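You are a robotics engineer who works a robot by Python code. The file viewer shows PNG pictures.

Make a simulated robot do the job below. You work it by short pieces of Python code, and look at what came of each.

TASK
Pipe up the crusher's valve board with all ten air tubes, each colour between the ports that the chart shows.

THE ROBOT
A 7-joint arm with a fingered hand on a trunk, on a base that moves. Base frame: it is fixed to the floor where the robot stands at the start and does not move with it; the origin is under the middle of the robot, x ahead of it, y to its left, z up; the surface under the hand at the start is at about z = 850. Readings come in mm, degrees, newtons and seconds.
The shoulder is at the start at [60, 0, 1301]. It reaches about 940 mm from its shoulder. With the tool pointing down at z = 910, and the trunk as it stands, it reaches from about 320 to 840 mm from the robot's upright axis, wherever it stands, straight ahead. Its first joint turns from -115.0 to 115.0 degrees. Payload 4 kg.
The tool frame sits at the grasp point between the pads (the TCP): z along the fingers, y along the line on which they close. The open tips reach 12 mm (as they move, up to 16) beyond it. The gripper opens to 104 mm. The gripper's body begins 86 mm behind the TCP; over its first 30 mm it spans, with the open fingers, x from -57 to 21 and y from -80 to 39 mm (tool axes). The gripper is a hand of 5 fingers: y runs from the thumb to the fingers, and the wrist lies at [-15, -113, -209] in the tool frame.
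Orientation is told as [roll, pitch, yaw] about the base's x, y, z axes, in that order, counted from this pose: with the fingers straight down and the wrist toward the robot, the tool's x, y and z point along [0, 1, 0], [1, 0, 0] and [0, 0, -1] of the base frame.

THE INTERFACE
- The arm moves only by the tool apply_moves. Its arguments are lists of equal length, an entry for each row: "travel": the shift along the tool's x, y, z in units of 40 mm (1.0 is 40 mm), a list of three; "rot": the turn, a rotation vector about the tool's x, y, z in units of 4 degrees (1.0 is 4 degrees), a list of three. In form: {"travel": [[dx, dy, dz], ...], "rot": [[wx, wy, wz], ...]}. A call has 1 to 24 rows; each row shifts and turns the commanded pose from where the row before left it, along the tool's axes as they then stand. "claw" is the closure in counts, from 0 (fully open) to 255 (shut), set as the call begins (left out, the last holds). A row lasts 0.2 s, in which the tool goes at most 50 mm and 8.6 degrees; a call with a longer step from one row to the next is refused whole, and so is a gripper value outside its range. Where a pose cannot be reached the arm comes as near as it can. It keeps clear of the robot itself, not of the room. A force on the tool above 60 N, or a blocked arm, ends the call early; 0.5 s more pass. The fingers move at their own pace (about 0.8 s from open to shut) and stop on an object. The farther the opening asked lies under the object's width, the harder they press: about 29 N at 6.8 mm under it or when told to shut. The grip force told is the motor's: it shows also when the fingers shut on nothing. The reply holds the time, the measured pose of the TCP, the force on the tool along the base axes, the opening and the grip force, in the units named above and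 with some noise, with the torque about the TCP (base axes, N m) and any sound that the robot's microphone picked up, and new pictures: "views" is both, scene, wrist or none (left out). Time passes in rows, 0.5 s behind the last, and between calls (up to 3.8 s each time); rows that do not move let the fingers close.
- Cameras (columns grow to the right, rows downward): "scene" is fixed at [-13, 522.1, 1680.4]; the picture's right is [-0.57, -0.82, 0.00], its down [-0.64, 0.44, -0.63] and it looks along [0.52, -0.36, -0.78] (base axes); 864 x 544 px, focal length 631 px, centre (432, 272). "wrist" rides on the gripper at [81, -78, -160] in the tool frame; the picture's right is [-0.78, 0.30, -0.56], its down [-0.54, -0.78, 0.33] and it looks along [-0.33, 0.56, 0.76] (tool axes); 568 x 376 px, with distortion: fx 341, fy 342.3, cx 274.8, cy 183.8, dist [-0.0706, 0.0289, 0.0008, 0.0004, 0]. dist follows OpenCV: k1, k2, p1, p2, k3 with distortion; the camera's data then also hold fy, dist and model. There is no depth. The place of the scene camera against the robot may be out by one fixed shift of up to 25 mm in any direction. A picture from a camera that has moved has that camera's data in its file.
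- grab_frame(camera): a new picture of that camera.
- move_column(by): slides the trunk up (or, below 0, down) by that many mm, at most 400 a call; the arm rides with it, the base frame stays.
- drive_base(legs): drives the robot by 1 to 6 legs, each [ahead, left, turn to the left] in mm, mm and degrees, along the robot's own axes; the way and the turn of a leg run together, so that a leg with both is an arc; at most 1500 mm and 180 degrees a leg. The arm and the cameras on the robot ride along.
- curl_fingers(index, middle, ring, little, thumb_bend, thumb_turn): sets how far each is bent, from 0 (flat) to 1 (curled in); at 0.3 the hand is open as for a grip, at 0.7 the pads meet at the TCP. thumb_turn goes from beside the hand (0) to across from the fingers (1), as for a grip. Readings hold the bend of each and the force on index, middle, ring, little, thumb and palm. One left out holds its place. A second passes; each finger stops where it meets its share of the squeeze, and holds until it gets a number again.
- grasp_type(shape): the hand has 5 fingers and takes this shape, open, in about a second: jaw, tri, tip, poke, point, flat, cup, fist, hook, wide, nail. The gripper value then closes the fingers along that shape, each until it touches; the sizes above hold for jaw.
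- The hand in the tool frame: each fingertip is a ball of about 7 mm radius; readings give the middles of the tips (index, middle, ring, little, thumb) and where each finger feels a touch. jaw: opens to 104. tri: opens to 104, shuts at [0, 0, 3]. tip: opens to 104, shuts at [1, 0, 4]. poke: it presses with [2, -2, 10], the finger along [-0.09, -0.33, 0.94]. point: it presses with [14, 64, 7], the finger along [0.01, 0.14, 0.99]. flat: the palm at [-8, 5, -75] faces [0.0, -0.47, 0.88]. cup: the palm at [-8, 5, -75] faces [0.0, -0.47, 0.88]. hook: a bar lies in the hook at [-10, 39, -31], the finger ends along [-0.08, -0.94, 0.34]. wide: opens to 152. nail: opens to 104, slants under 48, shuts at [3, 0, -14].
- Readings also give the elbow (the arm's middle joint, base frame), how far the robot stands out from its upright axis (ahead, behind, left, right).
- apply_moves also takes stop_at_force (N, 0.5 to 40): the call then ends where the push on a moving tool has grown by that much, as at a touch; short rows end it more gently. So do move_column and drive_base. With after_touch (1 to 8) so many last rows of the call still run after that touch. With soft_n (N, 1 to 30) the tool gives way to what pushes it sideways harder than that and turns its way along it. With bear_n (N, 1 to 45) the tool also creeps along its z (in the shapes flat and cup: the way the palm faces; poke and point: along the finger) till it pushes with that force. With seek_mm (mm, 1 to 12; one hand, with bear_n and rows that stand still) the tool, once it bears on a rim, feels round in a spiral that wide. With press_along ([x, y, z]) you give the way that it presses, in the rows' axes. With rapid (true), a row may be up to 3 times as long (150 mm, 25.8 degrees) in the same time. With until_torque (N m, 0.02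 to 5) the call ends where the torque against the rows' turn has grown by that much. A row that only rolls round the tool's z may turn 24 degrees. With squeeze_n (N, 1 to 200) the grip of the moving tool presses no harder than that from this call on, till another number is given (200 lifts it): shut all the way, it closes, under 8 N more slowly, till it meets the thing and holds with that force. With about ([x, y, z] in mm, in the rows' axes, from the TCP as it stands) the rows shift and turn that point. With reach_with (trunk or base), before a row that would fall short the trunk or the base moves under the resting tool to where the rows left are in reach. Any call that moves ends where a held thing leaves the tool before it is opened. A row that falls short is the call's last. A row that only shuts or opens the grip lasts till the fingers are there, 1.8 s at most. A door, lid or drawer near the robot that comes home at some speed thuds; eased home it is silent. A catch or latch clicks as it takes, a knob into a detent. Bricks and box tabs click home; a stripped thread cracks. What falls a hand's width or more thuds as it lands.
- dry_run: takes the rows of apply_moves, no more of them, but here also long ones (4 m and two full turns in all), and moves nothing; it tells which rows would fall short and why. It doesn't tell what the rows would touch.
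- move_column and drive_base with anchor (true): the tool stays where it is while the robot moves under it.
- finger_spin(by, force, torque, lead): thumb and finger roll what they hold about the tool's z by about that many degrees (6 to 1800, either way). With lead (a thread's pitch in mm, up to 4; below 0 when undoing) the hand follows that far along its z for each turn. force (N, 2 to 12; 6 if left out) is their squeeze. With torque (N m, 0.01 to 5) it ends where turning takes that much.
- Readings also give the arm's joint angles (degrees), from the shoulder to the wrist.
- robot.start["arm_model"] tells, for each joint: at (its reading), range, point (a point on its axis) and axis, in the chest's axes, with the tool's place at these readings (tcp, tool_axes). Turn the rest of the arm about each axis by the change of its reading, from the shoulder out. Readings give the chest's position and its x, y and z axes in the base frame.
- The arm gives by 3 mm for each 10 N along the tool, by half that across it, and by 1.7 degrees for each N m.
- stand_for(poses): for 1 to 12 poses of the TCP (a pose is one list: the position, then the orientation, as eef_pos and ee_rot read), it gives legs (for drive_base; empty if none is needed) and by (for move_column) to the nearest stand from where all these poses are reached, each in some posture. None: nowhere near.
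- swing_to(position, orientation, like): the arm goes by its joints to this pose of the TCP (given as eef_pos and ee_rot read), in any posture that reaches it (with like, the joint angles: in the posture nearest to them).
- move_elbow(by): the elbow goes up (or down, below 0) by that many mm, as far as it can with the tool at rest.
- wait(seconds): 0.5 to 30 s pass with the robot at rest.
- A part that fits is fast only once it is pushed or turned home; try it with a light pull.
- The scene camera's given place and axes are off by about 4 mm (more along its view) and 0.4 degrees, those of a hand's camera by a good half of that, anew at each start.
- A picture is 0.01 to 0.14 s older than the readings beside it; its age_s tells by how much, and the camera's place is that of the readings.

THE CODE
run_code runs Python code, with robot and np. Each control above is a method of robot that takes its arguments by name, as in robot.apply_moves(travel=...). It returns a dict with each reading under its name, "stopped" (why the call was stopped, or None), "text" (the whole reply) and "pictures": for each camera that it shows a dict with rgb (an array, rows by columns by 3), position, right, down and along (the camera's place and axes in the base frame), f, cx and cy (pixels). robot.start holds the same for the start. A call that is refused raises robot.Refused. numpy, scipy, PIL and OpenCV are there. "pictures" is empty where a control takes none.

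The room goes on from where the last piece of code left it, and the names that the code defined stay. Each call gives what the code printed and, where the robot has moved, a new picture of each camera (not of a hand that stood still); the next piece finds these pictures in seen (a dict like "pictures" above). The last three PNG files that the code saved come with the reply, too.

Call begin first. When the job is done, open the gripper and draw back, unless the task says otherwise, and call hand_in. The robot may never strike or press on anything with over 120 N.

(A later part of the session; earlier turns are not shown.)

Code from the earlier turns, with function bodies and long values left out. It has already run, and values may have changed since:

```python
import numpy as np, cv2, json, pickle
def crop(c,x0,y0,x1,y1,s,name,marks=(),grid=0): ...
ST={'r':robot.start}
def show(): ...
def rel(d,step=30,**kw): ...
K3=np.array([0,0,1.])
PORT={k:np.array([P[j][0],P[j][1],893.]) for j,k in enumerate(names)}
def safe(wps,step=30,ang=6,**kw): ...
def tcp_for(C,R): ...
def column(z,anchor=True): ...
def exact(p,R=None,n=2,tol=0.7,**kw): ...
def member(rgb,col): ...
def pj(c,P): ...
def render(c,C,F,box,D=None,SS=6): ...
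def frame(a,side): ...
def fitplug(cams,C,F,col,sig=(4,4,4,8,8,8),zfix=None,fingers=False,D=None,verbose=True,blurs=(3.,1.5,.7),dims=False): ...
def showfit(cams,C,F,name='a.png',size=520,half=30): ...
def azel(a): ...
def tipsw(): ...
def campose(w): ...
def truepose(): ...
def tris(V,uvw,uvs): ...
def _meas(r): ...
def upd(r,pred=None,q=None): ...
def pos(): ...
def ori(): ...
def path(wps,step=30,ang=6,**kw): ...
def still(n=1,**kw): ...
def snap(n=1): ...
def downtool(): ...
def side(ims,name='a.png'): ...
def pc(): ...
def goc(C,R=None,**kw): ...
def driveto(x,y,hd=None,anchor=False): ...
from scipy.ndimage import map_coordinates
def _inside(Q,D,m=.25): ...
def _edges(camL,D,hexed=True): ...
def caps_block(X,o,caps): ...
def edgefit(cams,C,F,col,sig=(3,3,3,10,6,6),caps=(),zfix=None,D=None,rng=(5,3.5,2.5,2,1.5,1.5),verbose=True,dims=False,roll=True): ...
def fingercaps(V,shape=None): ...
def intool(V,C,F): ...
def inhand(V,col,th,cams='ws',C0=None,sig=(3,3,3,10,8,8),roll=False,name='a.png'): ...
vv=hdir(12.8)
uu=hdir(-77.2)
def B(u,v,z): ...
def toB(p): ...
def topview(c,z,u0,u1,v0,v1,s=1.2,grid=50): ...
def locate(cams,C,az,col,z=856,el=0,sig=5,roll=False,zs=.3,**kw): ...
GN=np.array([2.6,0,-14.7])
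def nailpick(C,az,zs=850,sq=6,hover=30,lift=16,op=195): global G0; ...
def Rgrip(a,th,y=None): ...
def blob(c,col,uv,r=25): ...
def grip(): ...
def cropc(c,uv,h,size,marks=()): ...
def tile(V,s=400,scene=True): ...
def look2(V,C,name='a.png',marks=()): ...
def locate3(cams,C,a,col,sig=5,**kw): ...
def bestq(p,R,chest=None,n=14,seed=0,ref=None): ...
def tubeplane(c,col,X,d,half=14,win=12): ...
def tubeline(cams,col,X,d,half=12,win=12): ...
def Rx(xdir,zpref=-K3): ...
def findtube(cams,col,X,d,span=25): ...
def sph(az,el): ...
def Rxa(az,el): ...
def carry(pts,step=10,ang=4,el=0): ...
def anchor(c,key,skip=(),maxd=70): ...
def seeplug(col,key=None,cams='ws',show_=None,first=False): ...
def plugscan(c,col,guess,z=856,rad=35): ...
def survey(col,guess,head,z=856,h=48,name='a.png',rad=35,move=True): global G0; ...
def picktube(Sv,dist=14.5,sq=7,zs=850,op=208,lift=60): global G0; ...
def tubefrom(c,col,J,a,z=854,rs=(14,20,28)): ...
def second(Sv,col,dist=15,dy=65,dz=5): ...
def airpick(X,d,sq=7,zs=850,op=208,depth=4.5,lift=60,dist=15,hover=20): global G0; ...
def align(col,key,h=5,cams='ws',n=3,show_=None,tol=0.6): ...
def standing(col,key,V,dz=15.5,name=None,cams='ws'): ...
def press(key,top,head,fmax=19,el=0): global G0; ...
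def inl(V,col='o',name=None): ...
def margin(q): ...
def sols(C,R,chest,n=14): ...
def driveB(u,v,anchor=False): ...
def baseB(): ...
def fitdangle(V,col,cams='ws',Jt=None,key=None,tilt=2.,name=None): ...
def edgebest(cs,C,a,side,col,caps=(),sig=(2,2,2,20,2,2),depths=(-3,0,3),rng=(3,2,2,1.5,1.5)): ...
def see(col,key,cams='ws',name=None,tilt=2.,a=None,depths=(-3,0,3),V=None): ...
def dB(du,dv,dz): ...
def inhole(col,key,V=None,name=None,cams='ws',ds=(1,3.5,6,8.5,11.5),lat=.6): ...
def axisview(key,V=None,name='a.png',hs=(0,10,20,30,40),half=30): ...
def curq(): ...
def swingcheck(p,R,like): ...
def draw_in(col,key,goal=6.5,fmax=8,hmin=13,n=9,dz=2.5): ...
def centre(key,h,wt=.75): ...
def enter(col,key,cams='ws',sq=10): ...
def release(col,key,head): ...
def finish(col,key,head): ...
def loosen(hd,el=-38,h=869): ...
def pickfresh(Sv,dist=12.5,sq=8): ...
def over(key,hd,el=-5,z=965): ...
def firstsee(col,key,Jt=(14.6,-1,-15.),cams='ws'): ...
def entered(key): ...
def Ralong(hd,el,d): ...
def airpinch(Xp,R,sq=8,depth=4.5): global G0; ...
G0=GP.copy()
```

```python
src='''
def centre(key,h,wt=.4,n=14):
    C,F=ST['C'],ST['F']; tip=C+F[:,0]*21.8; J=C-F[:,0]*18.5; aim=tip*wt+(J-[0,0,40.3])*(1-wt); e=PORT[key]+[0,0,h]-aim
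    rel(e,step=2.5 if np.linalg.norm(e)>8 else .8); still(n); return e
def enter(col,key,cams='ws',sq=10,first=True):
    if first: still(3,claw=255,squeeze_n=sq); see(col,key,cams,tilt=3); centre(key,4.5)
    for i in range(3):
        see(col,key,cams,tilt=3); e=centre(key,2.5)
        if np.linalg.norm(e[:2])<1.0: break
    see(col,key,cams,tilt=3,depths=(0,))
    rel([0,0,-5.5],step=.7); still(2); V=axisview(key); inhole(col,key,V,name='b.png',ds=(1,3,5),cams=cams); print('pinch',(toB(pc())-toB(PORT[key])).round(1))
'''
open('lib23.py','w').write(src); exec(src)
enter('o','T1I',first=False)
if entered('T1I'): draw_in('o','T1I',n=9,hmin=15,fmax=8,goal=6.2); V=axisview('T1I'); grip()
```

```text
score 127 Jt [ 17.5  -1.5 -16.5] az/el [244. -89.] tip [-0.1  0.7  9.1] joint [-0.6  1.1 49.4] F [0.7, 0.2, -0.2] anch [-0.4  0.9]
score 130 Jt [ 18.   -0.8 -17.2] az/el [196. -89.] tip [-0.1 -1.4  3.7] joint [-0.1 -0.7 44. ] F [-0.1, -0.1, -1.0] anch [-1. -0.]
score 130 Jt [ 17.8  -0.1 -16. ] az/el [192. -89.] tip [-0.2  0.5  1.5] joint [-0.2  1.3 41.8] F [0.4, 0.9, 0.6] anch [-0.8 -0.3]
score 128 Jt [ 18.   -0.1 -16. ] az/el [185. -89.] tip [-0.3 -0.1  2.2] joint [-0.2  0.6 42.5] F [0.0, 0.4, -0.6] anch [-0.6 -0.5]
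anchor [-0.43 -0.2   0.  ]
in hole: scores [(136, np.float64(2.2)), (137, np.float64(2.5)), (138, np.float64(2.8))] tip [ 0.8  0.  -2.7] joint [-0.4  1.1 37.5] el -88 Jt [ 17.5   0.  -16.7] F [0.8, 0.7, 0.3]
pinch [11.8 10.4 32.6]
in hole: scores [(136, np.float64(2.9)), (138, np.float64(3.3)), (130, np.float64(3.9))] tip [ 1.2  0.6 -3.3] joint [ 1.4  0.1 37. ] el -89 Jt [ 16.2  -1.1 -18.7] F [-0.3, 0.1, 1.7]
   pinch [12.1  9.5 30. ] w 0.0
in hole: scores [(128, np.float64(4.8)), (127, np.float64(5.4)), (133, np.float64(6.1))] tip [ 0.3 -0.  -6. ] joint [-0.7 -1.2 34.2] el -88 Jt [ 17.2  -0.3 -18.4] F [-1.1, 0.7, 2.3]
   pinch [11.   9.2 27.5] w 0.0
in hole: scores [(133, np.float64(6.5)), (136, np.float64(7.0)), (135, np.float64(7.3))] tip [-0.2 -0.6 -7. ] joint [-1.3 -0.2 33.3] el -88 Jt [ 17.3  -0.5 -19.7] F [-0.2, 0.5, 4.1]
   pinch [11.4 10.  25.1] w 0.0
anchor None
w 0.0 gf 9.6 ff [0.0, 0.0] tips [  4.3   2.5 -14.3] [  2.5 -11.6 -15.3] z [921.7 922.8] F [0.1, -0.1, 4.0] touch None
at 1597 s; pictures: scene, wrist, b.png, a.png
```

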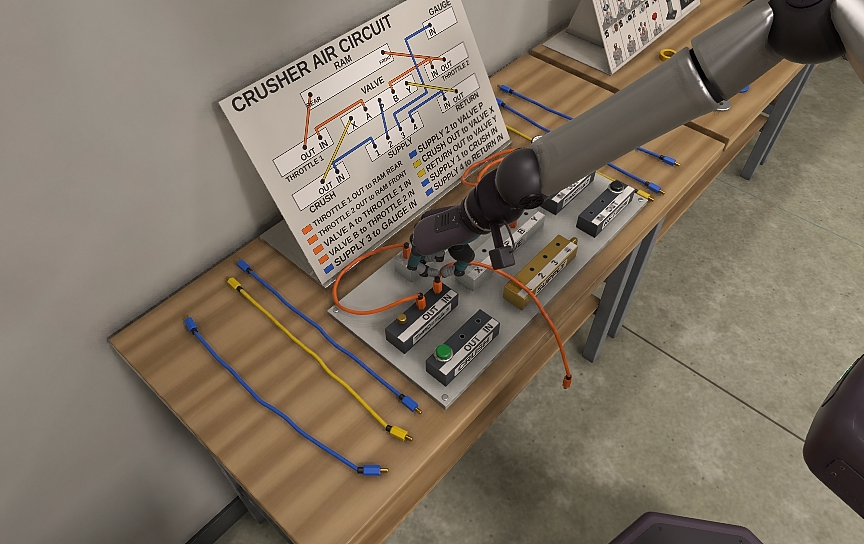

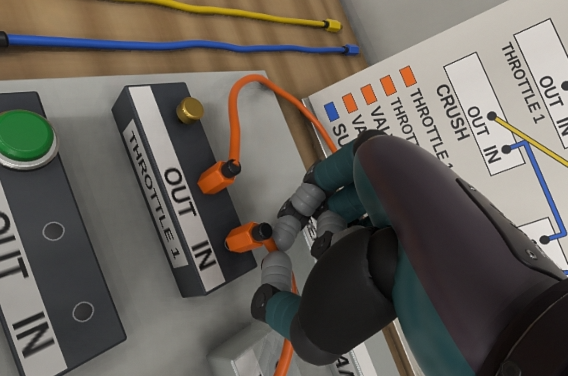

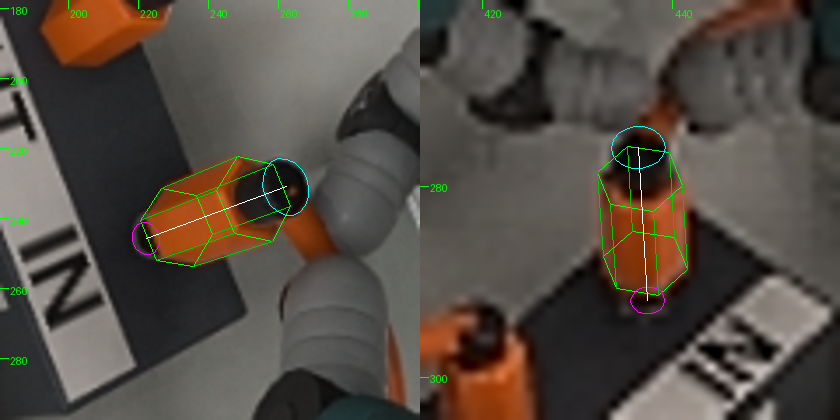

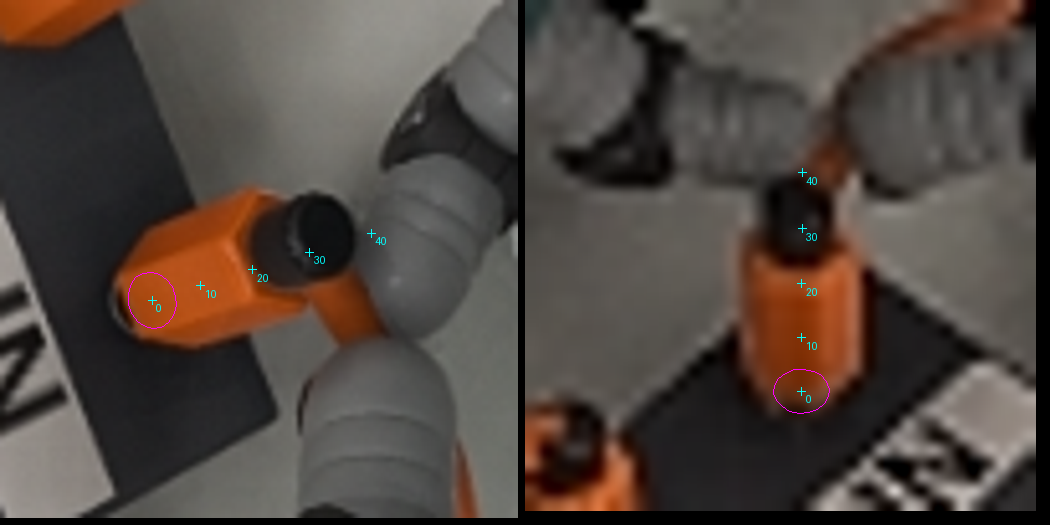

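```python
draw_in('o','T1I',n=2,hmin=15,fmax=6.5,goal=9); finish('o','T1I',142)
```

```text
in hole: scores [(137, np.float64(6.0)), (138, np.float64(6.3)), (115, np.float64(8.1))] tip [-0.1 -0.7 -6.2] joint [ 1.1  0.2 34. ] el -88 Jt [ 17.   -0.9 -22. ] F [-0.5, -0.1, 5.3]
   pinch [12.5 10.2 22.9] w 0.0
in hole: scores [(135, np.float64(5.7)), (135, np.float64(5.9)), (136, np.float64(6.2))] tip [-0.4 -0.1 -6.2] joint [ 0.  -0.4 34.1] el -89 Jt [ 16.9  -1.2 -23.3] F [-0.6, 0.3, 7.5]
   pinch [11.7 10.  20.9] w 0.0
standing score 125 centre [ 0.23 -0.5  16.87] top [ 0.89 -0.36 35.36] az/el [114.5 -87.9]
NOTE: heard: snap
F [-0.9, 1.0, 14.9] z 33.9363249632554
SNAP
standing score 123 centre [ 0.9  -0.   10.01] top [ 1.34  0.46 28.5 ] az/el [149. -88.]
['B', 'RAM_F', 'RAM_R', 'T1I', 'T1O', 'T2I', 'T2O']
at 1623 s; pictures: scene, wrist, a.png, b.png
```

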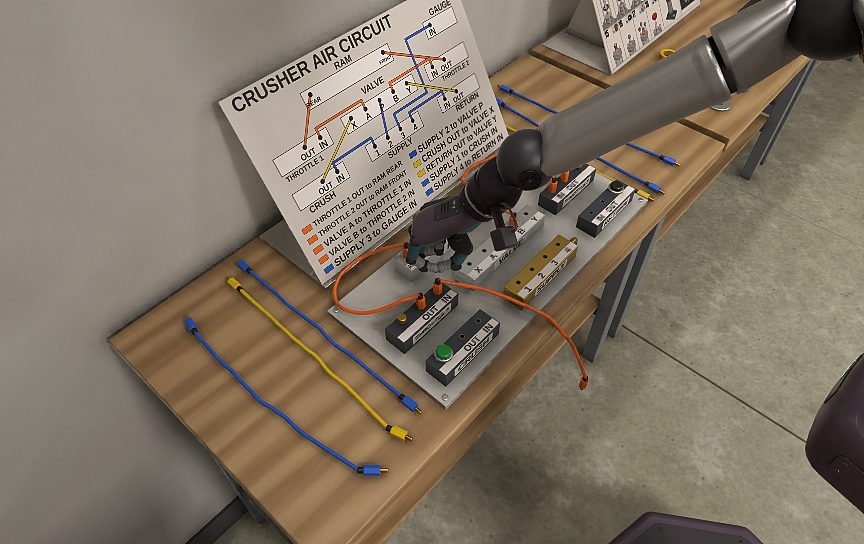

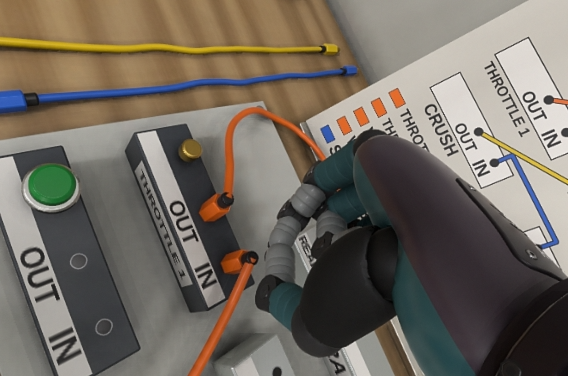

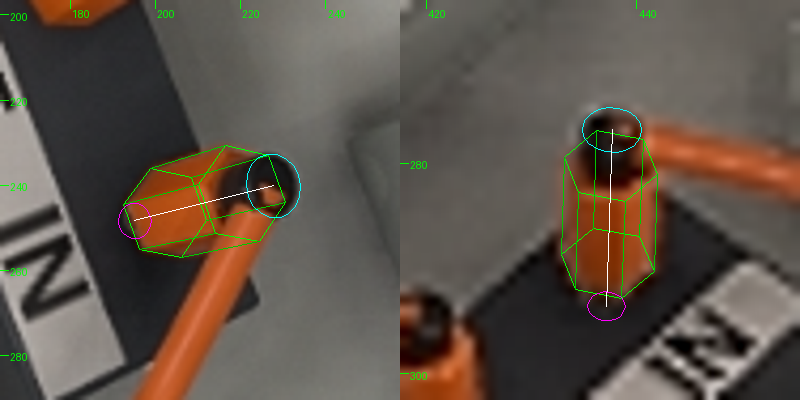

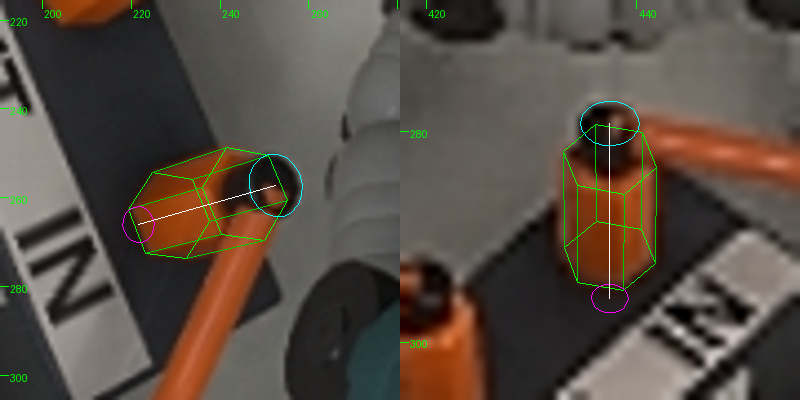

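```python
src='''
def findhang(V,col,u0,du=130,name='a.png'):
    U,Vv,Z=np.meshgrid(np.arange(u0-du,u0+du,4.),np.arange(-300,-160,4.),np.arange(600,900,4.),indexing='ij')
    P=B(0,0,0)+U.reshape(-1,1)*uu+Vv.reshape(-1,1)*vv+Z.reshape(-1,1)*K3; s=np.ones(len(P))
    for c in (V['w'],V['s']):
        k=c['f']/np.linalg.norm(B(u0,-220,740)-c['position']); m=cv2.GaussianBlur(member(c['rgb'],col),(0,0),5*k)
        uv=pj(c,P); s*=map_coordinates(m,[uv[:,1],uv[:,0]],order=1)*(((P-c['position'])@c['along'])>50)
    C=P[s.argmax()]; cs=[V['w'],V['s']]
    C,F=fitplug(cs,C,frame(-K3,uu),col,sig=(4,4,4,2,2,1),verbose=False,blurs=(3.,1.5))
    C,F=edgebest(cs,C,-K3,uu,col,sig=(3,3,3,25,4,4)); J=C-F[:,0]*18.5; sc=ST['score']
    best=None; ms=[cv2.GaussianBlur(member(c['rgb'],col),(0,0),1) for c in cs]; rr=np.arange(8,41,4.)
    for el in range(-90,11,4):
        for az in range(100,300,5):
            d=sph(az,el); Q=J-rr[:,None]*d; t=1
            for c,m in zip(cs,ms): uv=pj(c,Q); t=t*(map_coordinates(m,[uv[:,1],uv[:,0]],order=1)+.05)
            if best is None or t.sum()>best[0]: best=(t.sum(),d)
    X,d=tubeline(cs,col,J-best[1]*22,best[1],half=12,win=8)
    print('hang: blob %.2f score %.0f joint'%(s.max(),sc),toB(J).round(1)); showfit(cs,C,F,name,size=420,half=50)
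    return dict(J=J,X=X,d=d,V=V,col=col)
def hangpick(H,hd=180,dist=12,sq=8,elmin=-60):
    global G0
    G0=GN.copy(); V=H['V']; X,d,J,col=H['X'],H['d'],H['J'],H['col']; el=max(elmin,azel(d)[1]+5)
    R=Ralong(hd,el,d); Xp=X+d*((J-X)@d-dist); pre=Xp-R[:,2]*45+R[:,1]*8; p=toB(pre); Rm=Rxa(hd,el/2)
    safe([(tcp_for(B(p[0],min(p[1]-10,-250),max(900,p[2]+50)),Rm),Rm),(tcp_for(pre+[0,0,35]-vv*12,R),R),(tcp_for(pre,R),R)],step=20,ang=6); still(4); V2=snap()
    X,d=tubeline([V['w'],V2['w'],V['s']],col,Xp-d*8,d,half=10,win=9)
    C,F=edgebest([V2['w'],V['w'],V['s']],J-K3*18.5,-K3,uu,col,sig=(3,3,3,25,4,4)); J2=C-F[:,0]*18.5; print('score %.0f'%ST['score'],toB(J2).round(1),'moved',(J2-J).round(1))
    showfit([V2['w'],V2['s']],C,F,'b.png',size=420,half=50)
    if np.linalg.norm(J2-J)>5 or np.linalg.norm(np.cross(J2-X,d))>3: print('DISAGREE'); return False
    airpinch(X+d*((J2-X)@d-dist),R,sq); rel(-vv*12+[0,0,25],step=6); still(3); grip(); V=snap(); crop(V['w'],180,170,340,300,4,'a.png'); return True
'''
open('lib24.py','w').write(src); exec(src)
G0=GN.copy(); carry([(-140,0,1000,150,0),(-80,-80,990,185,-10)],step=20,ang=6); still(1,claw=205,squeeze_n=200)
driveB(-100,-700); column(1200); carry([(-45,-215,935,200,-15)],step=20); still(4); V=snap(); show(); H=findhang(V,'o',-30)
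```

```text
base [-193.8  -47.6    0.3] chest [-195.1, -45.6, 1323.0]
t 1634.5 p [295.8, 10.1, 921.5] rpy [-14.8, 0.1, 109.8] F [0.2, -0.6, 0.4] T [0.0, 0.04, -0.04] w 20.2 gf 0.0 ff [0.1, 0.1, 0.0, 0.0, 0.0, 0.0] q [58.9, 91.8, 80.5, 101.2, -59.6, 57.3, -84.5]
tube at [ -28.38 -215.57  746.73] az/el [214.  -67.5] n [9, 9] res [-0. -0.] sv [1.16 0.8 ]
hang: blob 0.36 score 105 joint [ -25.2 -223.9  726.6]
at 1635 s; pictures: scene, wrist, a.png
```

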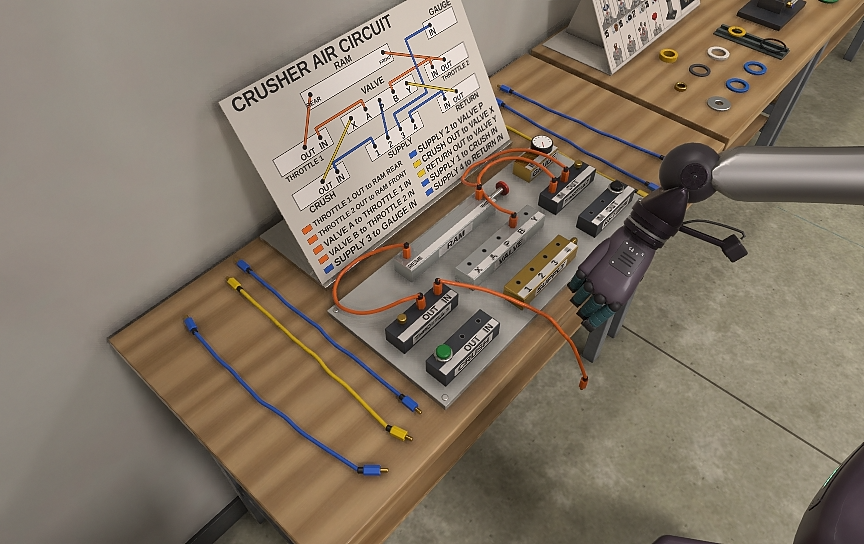

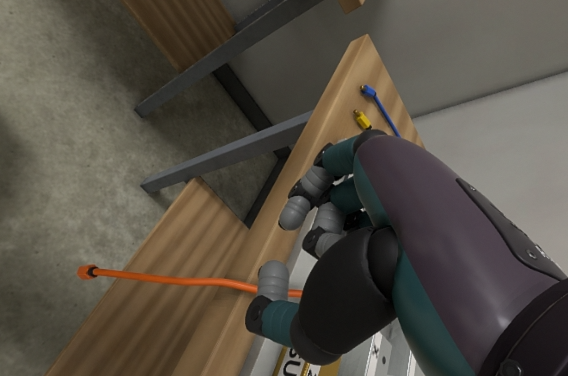

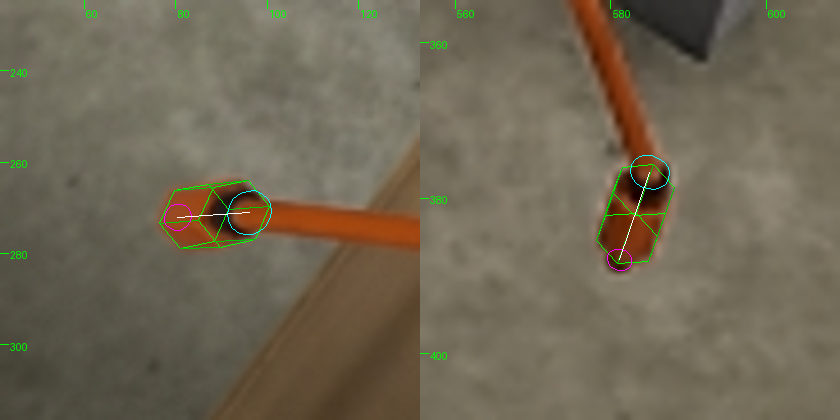

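```python
r=upd(robot.move_elbow(by=130)); show(); ok=hangpick(H,hd=182,dist=11.5); show()
```

```text
t 1636.0 p [296.5, 10.6, 921.5] rpy [-14.8, 0.1, 109.8] F [-0.1, 0.1, 0.9] T [0.01, 0.01, -0.03] w 20.2 gf 0.1 ff [0.0, 0.2, 0.1, 0.0, 0.0, 0.0] q [51.5, 71.2, 60.9, 101.1, -27.6, 41.9, -105.5]
tube at [ -28.37 -216.07  744.19] az/el [214.5 -66.6] n [9, 6, 9] res [-0.14  0.07  0.51] sv [1.52 0.83 0.01]
score 186 [ -25.4 -223.3  727.1] moved [0.5 0.4 0.5]
err [-0.   0.3 -0.2]
w 0.0 gf 8.0 ff [0.0, 0.0] tips [  6.2   5.4 -13.4] [  3.3 -11.3 -14.3] z [735.2 740.9] F [0.2, -0.7, 0.5] touch None
w 0.0 gf 8.0 ff [0.0, 0.1] tips [  6.2   5.4 -13.4] [  3.3 -11.3 -14.3] z [760.1 765.9] F [-0.4, 0.0, 0.0] touch None
t 1651.1 p [287.1, -10.3, 759.9] rpy [-59.3, 9.9, 98.0] F [-0.4, 0.3, -1.3] T [0.01, 0.0, 0.02] w 0.0 gf 7.8 ff [0.0, 0.1, 0.0, 0.1, 0.1, 0.1] q [61.7, 97.3, 36.5, 109.4, -69.0, -21.9, -120.4]
at 1651 s; pictures: scene, wrist, b.png, a.png
```

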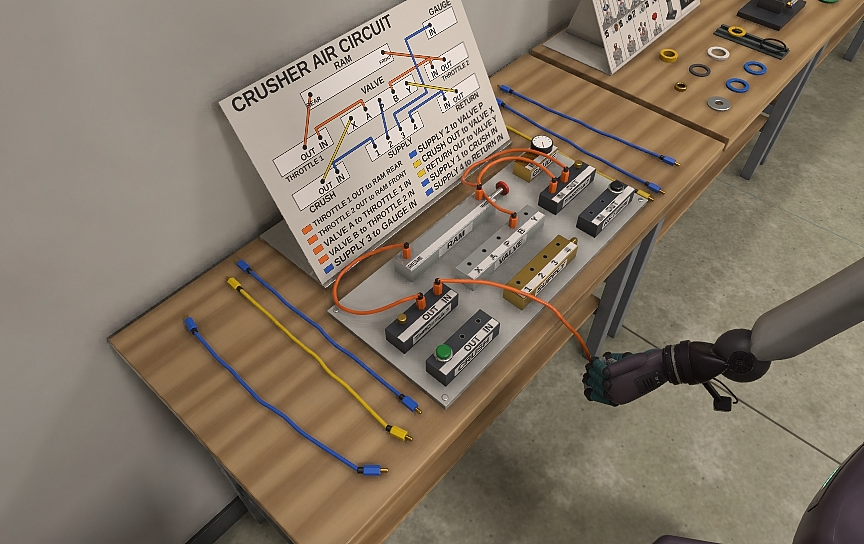

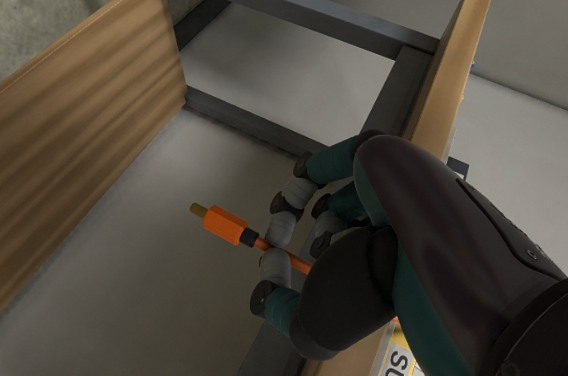

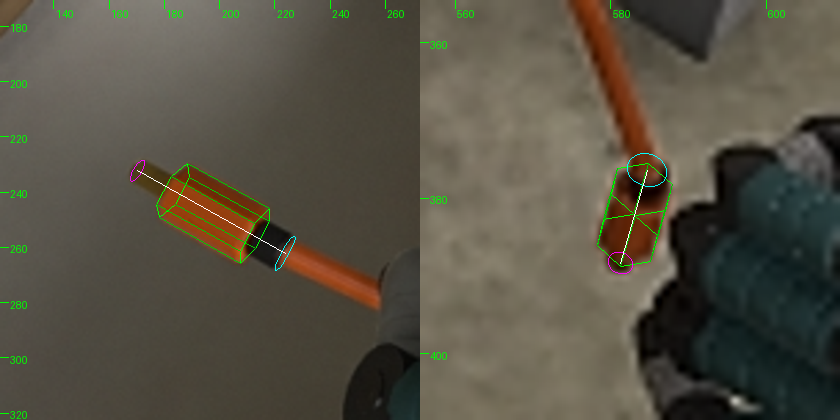

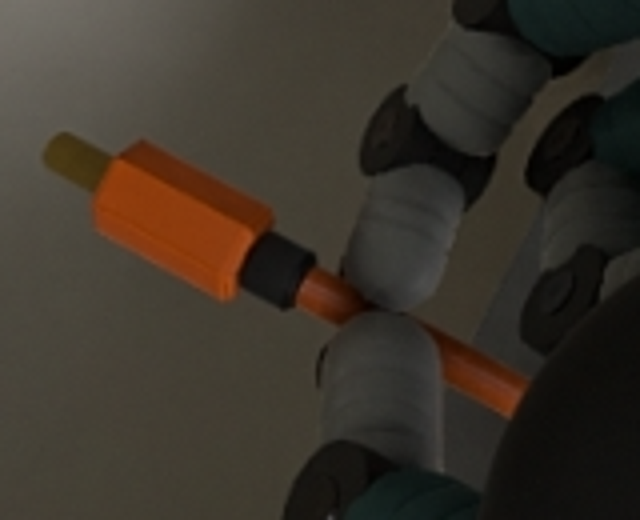

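```python
carry([(-25,-262,850,182,-40),(-25,-235,960,182,-15)],step=10); column(1320); driveB(-80,-650,anchor=True)
carry([(-20,-130,1010,178,-8),(-20,-30,1010,170,-5),(-25,10,990,160,-5),over('A',158)],step=10); firstsee('o','A',(16,-1,-11))
```

```text
base [-147.9  -53.8    0.5] chest [-144.4, -52.7, 1318.0]
anchor [-0.31 -1.37  0.  ]
score 122 Jt [ 16.83  -1.79 -11.19] az/el [141.5 -85.1] tip-port(uvz) [-1.82 -5.51 30.88] joint [ 0.88 -3.35 71.03]
score 119 Jt [ 17.3  -1.9 -11.2] az/el [245. -89.] tip [ 1.5 -4.4 30.7] joint [ 0.7 -3.8 71. ] F [0.1, 0.1, -0.7] anch [-0.3 -1.4]
w 0.0 gf 8.4 ff [0.1, 0.0] tips [  6.2   5.4 -13.4] [  3.3 -11.3 -14.3] z [967.1 968.3] F [0.1, 0.1, -0.7] touch None
q [27.9, 82.7, 49.4, 69.7, -25.9, 28.3, -69.0]
at 1676 s; pictures: scene, wrist, a.png
```

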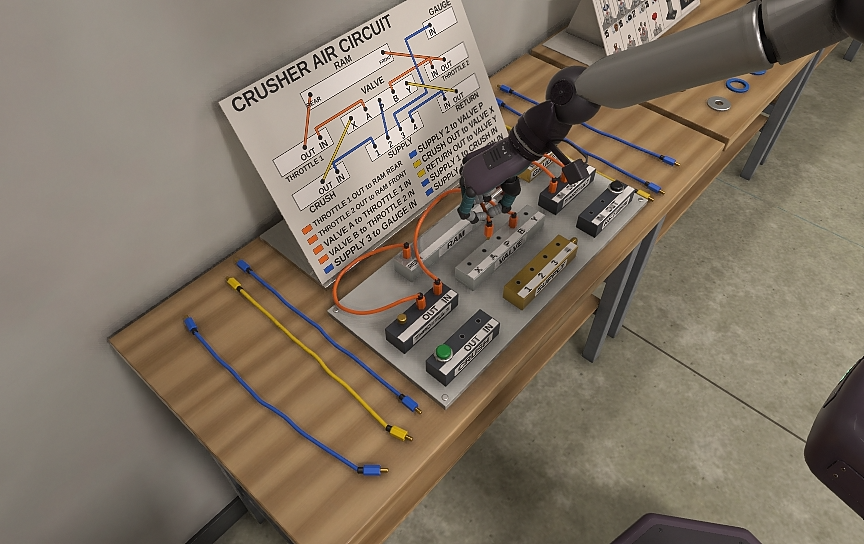

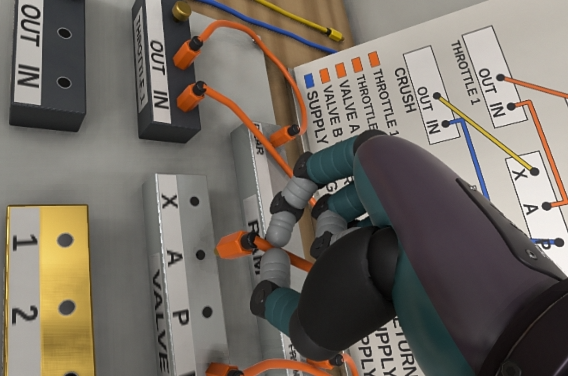

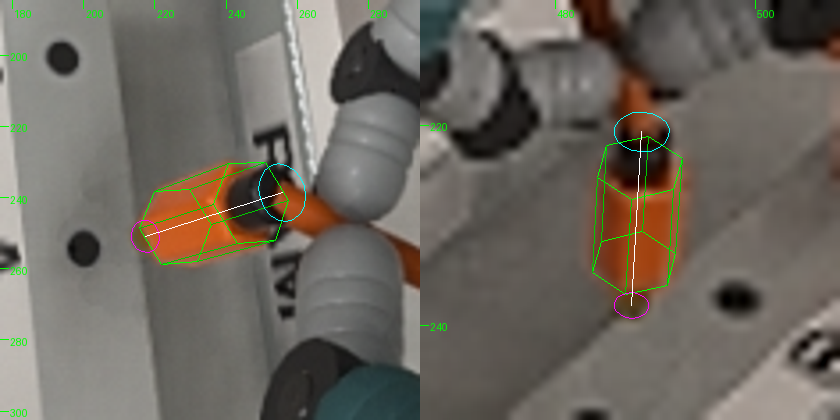

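```python
enter('o','A')
if entered('A'): draw_in('o','A',n=10,hmin=15,fmax=7.5,goal=6.8); V=axisview('A'); grip()
```

```text
score 120 Jt [ 17.2  -1.5 -10.5] az/el [339. -90.] tip [ 0.4 -3.4 30. ] joint [ 0.4 -3.4 70.3] F [0.4, -0.5, -1.2] anch [-0.3 -1.3]
score 122 Jt [ 16.9  -1.4 -10.7] az/el [168. -89.] tip [-1.6 -0.4  4.8] joint [-1.2  0.4 45.1] F [0.3, 0.1, -0.3] anch [-0.2 -1.3]
score 121 Jt [ 16.6  -1.3 -10.8] az/el [171. -88.] tip [-0.8 -0.3  2.8] joint [-0.4  0.7 43.1] F [0.6, 0.4, -0.3] anch [-0.5 -1.3]
score 123 Jt [ 16.9  -1.9 -10.8] az/el [174. -88.] tip [ 0.2 -1.2  2.9] joint [ 0.6 -0.  43.2] F [0.1, -1.1, -0.5] anch [ 0.1 -0.8]
anchor [ 0.19 -1.39  0.  ]
in hole: scores [(119, np.float64(-0.4)), (120, np.float64(0.6)), (104, np.float64(2.1))] tip [-0.1  3.1 -0.5] joint [-0.3 -0.9 39.6] el -84 Jt [ 18.   -1.4 -12.6] F [-0.6, -0.4, 1.7]
pinch [ 7.8 12.4 38.8]
at 1696 s; pictures: scene, wrist, a.png, b.png
```

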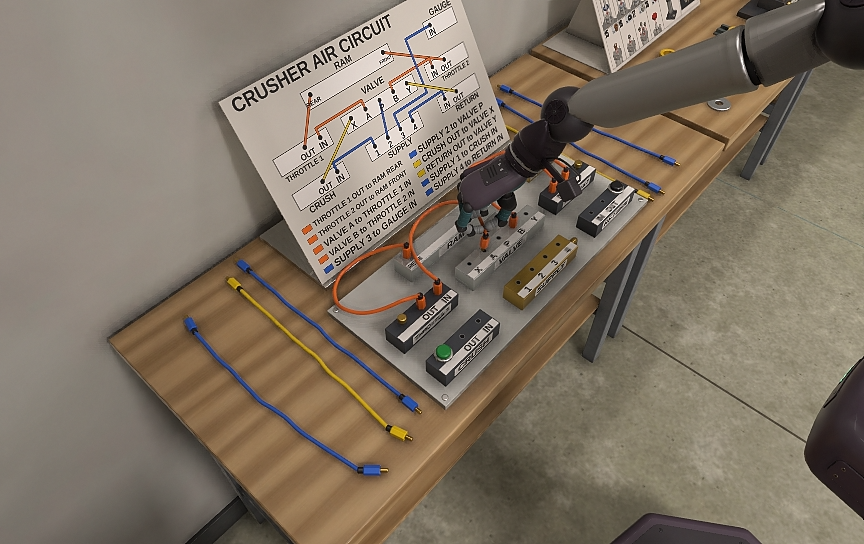

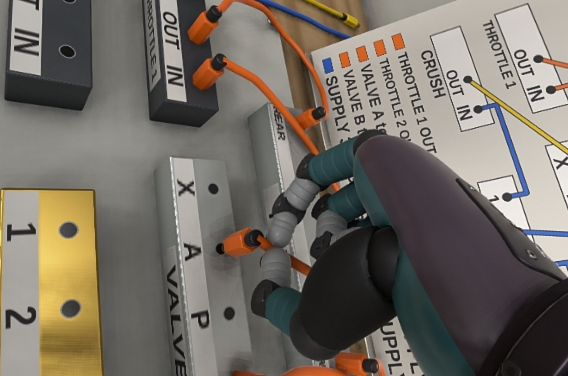

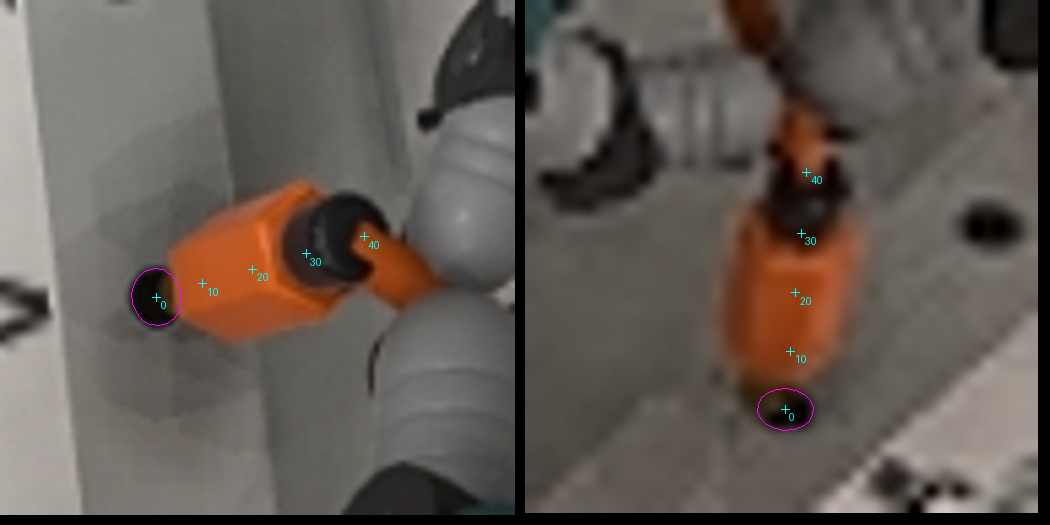

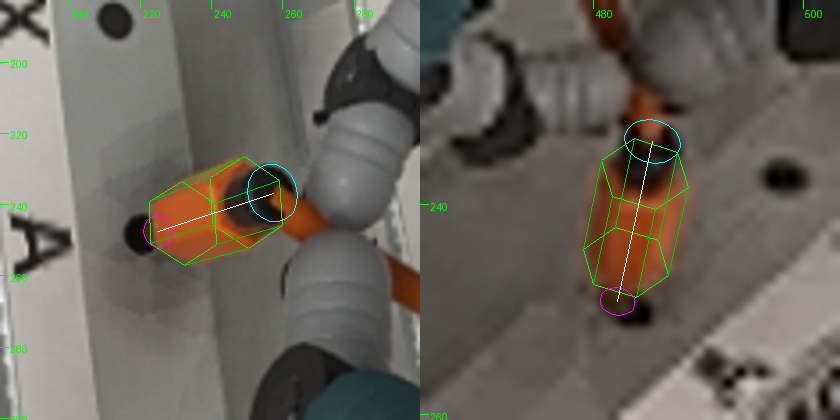

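```python
rel([0,0,2.6],step=.5); still(8); see('o','A',tilt=5,depths=(0,)); see('o','A',tilt=5,depths=(0,))
rel([0,0,-4],step=.4); still(2); V=axisview('A'); inhole('o','A',V,ds=(1,3,5));
```

```text
score 121 Jt [ 18.3  -1.6 -12.4] az/el [193. -87.] tip [-0.3 -3.6  1.4] joint [-0.3 -1.6 41.6] F [0.0, 0.2, -0.8] anch [ 1.1 -1.3]
score 122 Jt [ 18.3  -1.5 -12.4] az/el [198. -88.] tip [-0.2 -3.   1.4] joint [-0.4 -1.6 41.7] F [0.3, 0.2, -0.4] anch [ 1.1 -1.3]
anchor [-0.06 -0.59  0.  ]
in hole: scores [(119, np.float64(0.0)), (122, np.float64(1.0)), (120, np.float64(1.4))] tip [ 1.   3.1 -0.9] joint [ 0.2 -1.3 39.2] el -84 Jt [ 17.6  -1.9 -13.4] F [-0.4, -0.4, 1.9]
at 1704 s; pictures: scene, wrist, a.png
```

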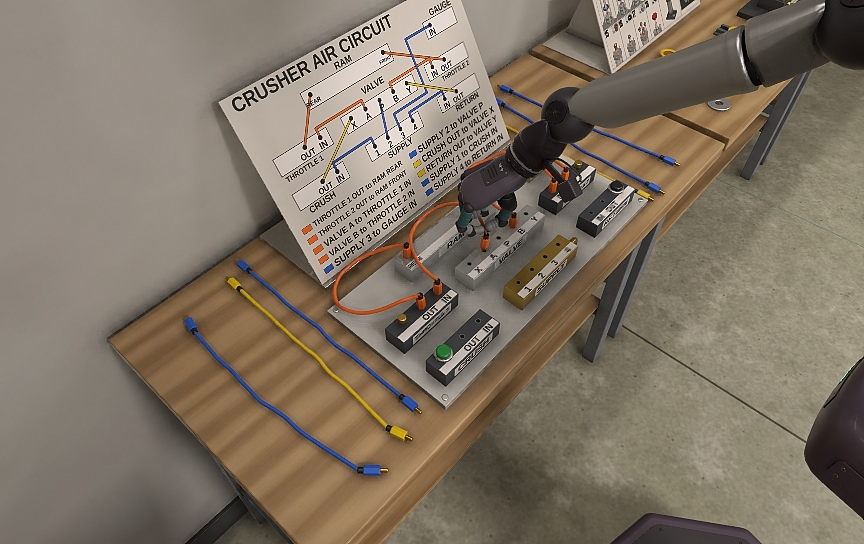

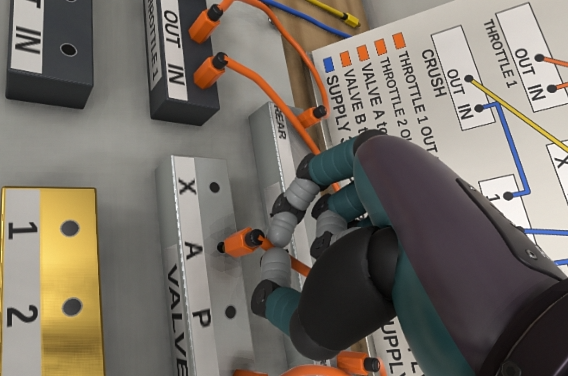

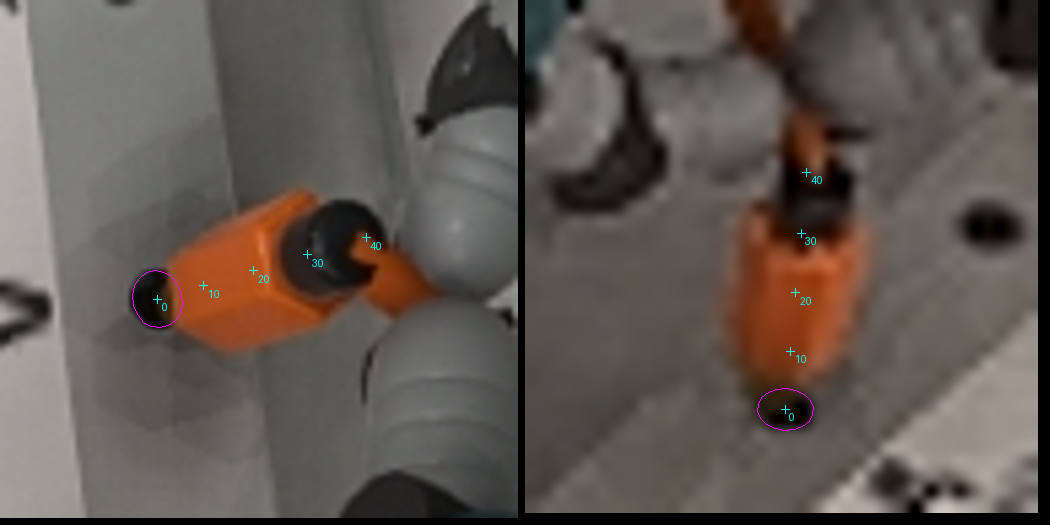

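```python
src='''
def blob(c,col,box):
    m=member(c['rgb'][box[1]:box[3],box[0]:box[2]],col); yy,xx=np.mgrid[box[1]:box[3],box[0]:box[2]]
    return np.array([(m*xx).sum()/m.sum(),(m*yy).sum()/m.sum()])
'''
exec(src)
rel([0,0,3.5],step=.5); out=[]
for i in range(24):
    r=robot.grab_frame(camera='wrist'); out.append((r.get('clock'),*blob(r['pictures']['wrist'],'o',(205,222,250,265)).round(1)))
print(out)
```

```text
[(None, np.float64(234.5), np.float64(243.6)), (None, np.float64(234.5), np.float64(243.6)), (None, np.float64(234.5), np.float64(243.6)), (None, np.float64(234.5), np.float64(243.6)), (None, np.float64(234.6), np.float64(243.6)), (None, np.float64(234.5), np.float64(243.6)), (None, np.float64(234.5), np.float64(243.6)), (None, np.float64(234.5), np.float64(243.6)), (None, np.float64(234.5), np.float64(243.6)), (None, np.float64(234.5), np.float64(243.6)), (None, np.float64(234.5), np.float64(243.6)), (None, np.float64(234.5), np.float64(243.6)), (None, np.float64(234.6), np.float64(243.6)), (None, np.float64(234.5), np.float64(243.6)), (None, np.float64(234.5), np.float64(243.6)), (None, np.float64(234.5), np.float64(243.6)), (None, np.float64(234.5), np.float64(243.6)), (None, np.float64(234.5), np.float64(243.6)), (None, np.float64(234.5), np.float64(243.6)), (None, np.float64(234.5), np.float64(243.6)), (None, np.float64(234.6), np.float64(243.6)), (None, np.float64(234.5), np.float64(243.6)), (None, np.float64(234.5), np.float64(243.6)), (None, np.float64(234.5), np.float64(243.6))]
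at 1706 s; pictures: scene, wrist
```

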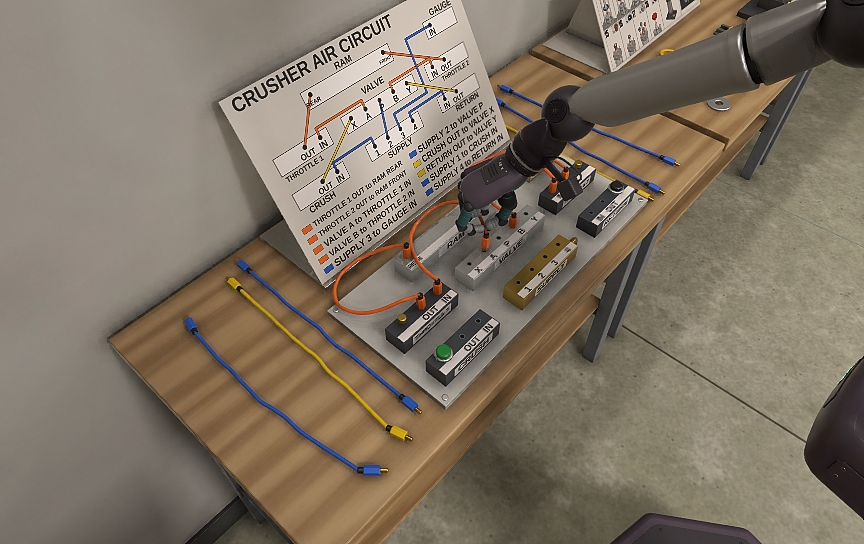

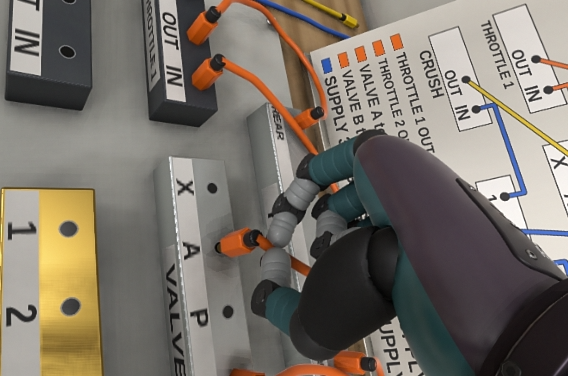

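```python
out=[]
for i in range(22):
    r=still(1,views='wrist'); b_=blob(r['pictures']['wrist'],'o',(205,222,250,265)); out.append('%.1f: %.1f %.1f'%(r['clock'],*b_))
print(' | '.join(out)); see('o','A',tilt=4,depths=(0,),name='a.png');
```

```text
1705.9: 234.0 243.8 | 1706.4: 233.0 244.1 | 1706.9: 234.1 243.8 | 1707.4: 234.0 243.9 | 1707.7: 233.9 243.9 | 1708.0: 233.8 243.9 | 1708.3: 233.8 243.9 | 1708.6: 233.8 243.9 | 1708.9: 233.7 243.9 | 1709.2: 233.8 243.9 | 1709.5: 233.7 243.9 | 1709.8: 233.7 243.9 | 1710.1: 233.7 243.9 | 1710.4: 233.6 243.9 | 1710.7: 233.7 243.9 | 1711.0: 233.7 243.9 | 1711.3: 233.7 243.9 | 1711.6: 233.7 244.0 | 1711.9: 233.8 243.9 | 1712.2: 233.8 243.9 | 1712.5: 233.7 243.9 | 1712.8: 233.6 243.9
score 123 Jt [ 16.9  -1.7 -12.5] az/el [201. -88.] tip [ 0.6 -2.   1.4] joint [ 0.3 -0.3 41.6] F [-0.4, 0.3, -0.9] anch [ 0.2 -0.3]
at 1713 s; pictures: scene, wrist, a.png
```

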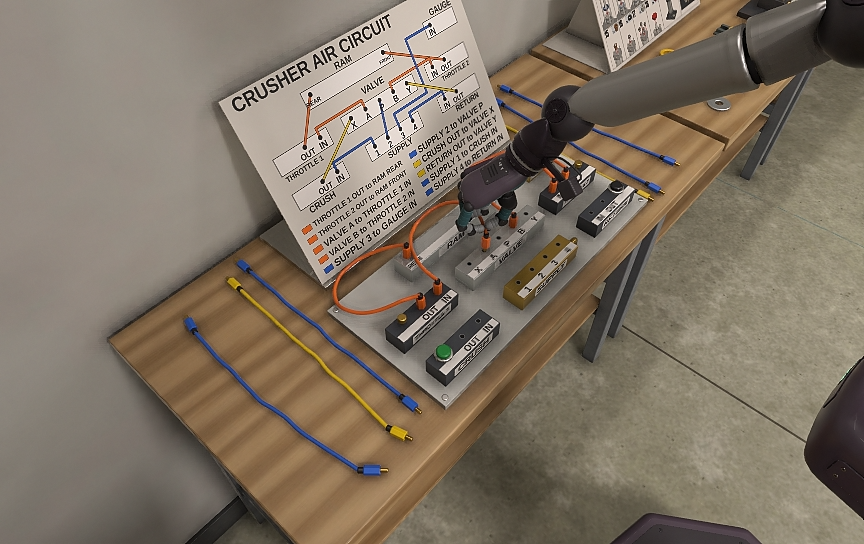

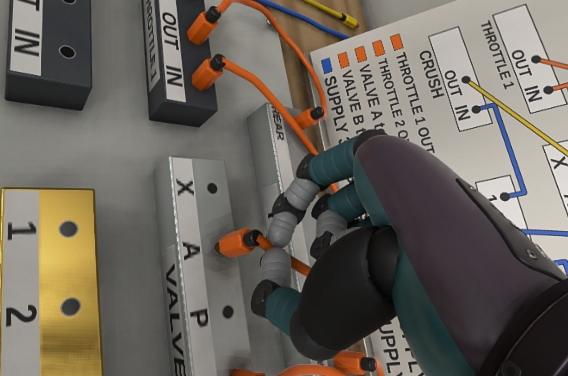

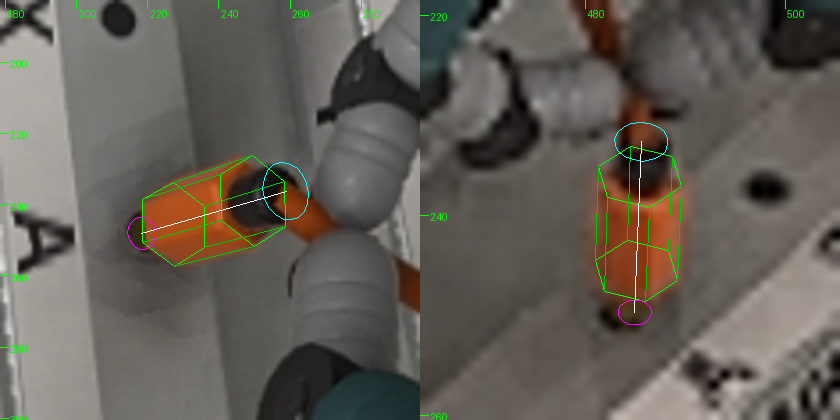

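```python
src='''
def fine(col,key,cams='ws',h=2.,tol=.65,n=5):
    for i in range(n):
        C,F,tip,J=see(col,key,cams,tilt=4,depths=(0,) if i else (-2,0,2)); e=PORT[key]+[0,0,h]-(tip*.85+(J-[0,0,40.3])*.15)
        if np.linalg.norm(e[:2])<tol and abs(e[2])<1.5: return True
        rel(e*[.9,.9,1],step=.7); still(9)
    return False
def enter(col,key,cams='ws',sq=10,first=True):
    if first: still(3,claw=255,squeeze_n=sq); see(col,key,cams,tilt=3); centre(key,4,n=10)
    fine(col,key,cams)
    rel([0,0,-5],step=.6); still(2); V=axisview(key); inhole(col,key,V,name='b.png',ds=(1,3,5),cams=cams); print('pinch',(toB(pc())-toB(PORT[key])).round(1))
'''
open('lib25.py','w').write(src); exec(src)
enter('o','A',first=False)
if entered('A'): draw_in('o','A',n=10,hmin=15,fmax=7.5,goal=6.8); V=axisview('A'); grip()
```

```text
score 122 Jt [ 17.   -1.8 -12.7] az/el [200. -88.] tip [ 0.5 -2.   1.6] joint [ 0.3 -0.5 41.8] F [0.8, 0.1, 0.0] anch [ 0.2 -0.3]
score 126 Jt [ 17.1  -1.6 -12.2] az/el [198. -88.] tip [-0.2 -0.4  1.3] joint [-0.3  1.  41.6] F [-0.3, 0.9, -0.7] anch [ 0.5 -0.4]
anchor [ 0.45 -0.23  0.  ]
in hole: scores [(126, np.float64(2.0)), (127, np.float64(2.4)), (128, np.float64(2.6))] tip [ 0.2  0.3 -2.6] joint [-0.4  0.5 37.7] el -89 Jt [ 17.6  -2.1 -13.1] F [-0.1, -0.9, 1.5]
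pinch [ 6.9 13.9 36.3]
in hole: scores [(134, np.float64(2.6)), (133, np.float64(2.8)), (134, np.float64(3.1))] tip [ 0.1  0.3 -3.1] joint [ 0.4  0.4 37.2] el -90 Jt [ 16.4  -2.4 -14.5] F [0.0, -0.5, 2.9]
   pinch [ 7.1 13.5 34. ] w 0.0
in hole: scores [(127, np.float64(3.3)), (129, np.float64(3.5)), (112, np.float64(4.4))] tip [-0.  -0.1 -3.5] joint [ 0.4  0.9 36.8] el -89 Jt [ 16.7  -2.6 -16.7] F [-0.2, -0.5, 2.9]
   pinch [ 6.8 13.3 31.6] w 0.0
in hole: scores [(131, np.float64(4.0)), (130, np.float64(4.2)), (131, np.float64(4.4))] tip [ 0.9  0.1 -4. ] joint [-0.6 -0.3 36.3] el -88 Jt [ 17.6  -1.9 -18.2] F [0.0, -0.2, 4.7]
   pinch [ 6.7 12.8 29.3] w 0.0
in hole: scores [(131, np.float64(4.5)), (134, np.float64(5.3)), (134, np.float64(5.5))] tip [ 0.3  0.4 -5.3] joint [ 0.7  0.6 35. ] el -89 Jt [ 15.9  -2.4 -18.5] F [-0.6, 0.0, 5.1]
   pinch [ 7.1 13.  27.1] w 0.0
in hole: scores [(131, np.float64(5.5)), (132, np.float64(5.7)), (125, np.float64(6.2))] tip [ 0.4  0.3 -5.7] joint [-0.4  0.3 34.6] el -89 Jt [ 15.8  -2.  -19.5] F [-0.3, -1.4, 5.4]
   pinch [ 6.6 12.6 25.2] w 0.0
in hole: scores [(131, np.float64(5.8)), (134, np.float64(6.5)), (135, np.float64(6.7))] tip [ 0.3  0.6 -6.7] joint [ 0.5  0.3 33.6] el -89 Jt [ 14.9  -2.1 -20.1] F [-0.1, -0.8, 7.8]
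   pinch [ 6.8 12.3 23.3] w 0.0
anchor [ 0.04 -0.36  0.  ]
w 0.0 gf 10.0 ff [0.5, 0.1] tips [  5.8   5.9 -11.5] [  3.3 -10.1 -14.8] z [917.  920.6] F [0.5, -0.8, 7.6] touch [[9.6, 0.4, -11.9]]
at 1728 s; pictures: scene, wrist, b.png, a.png
```

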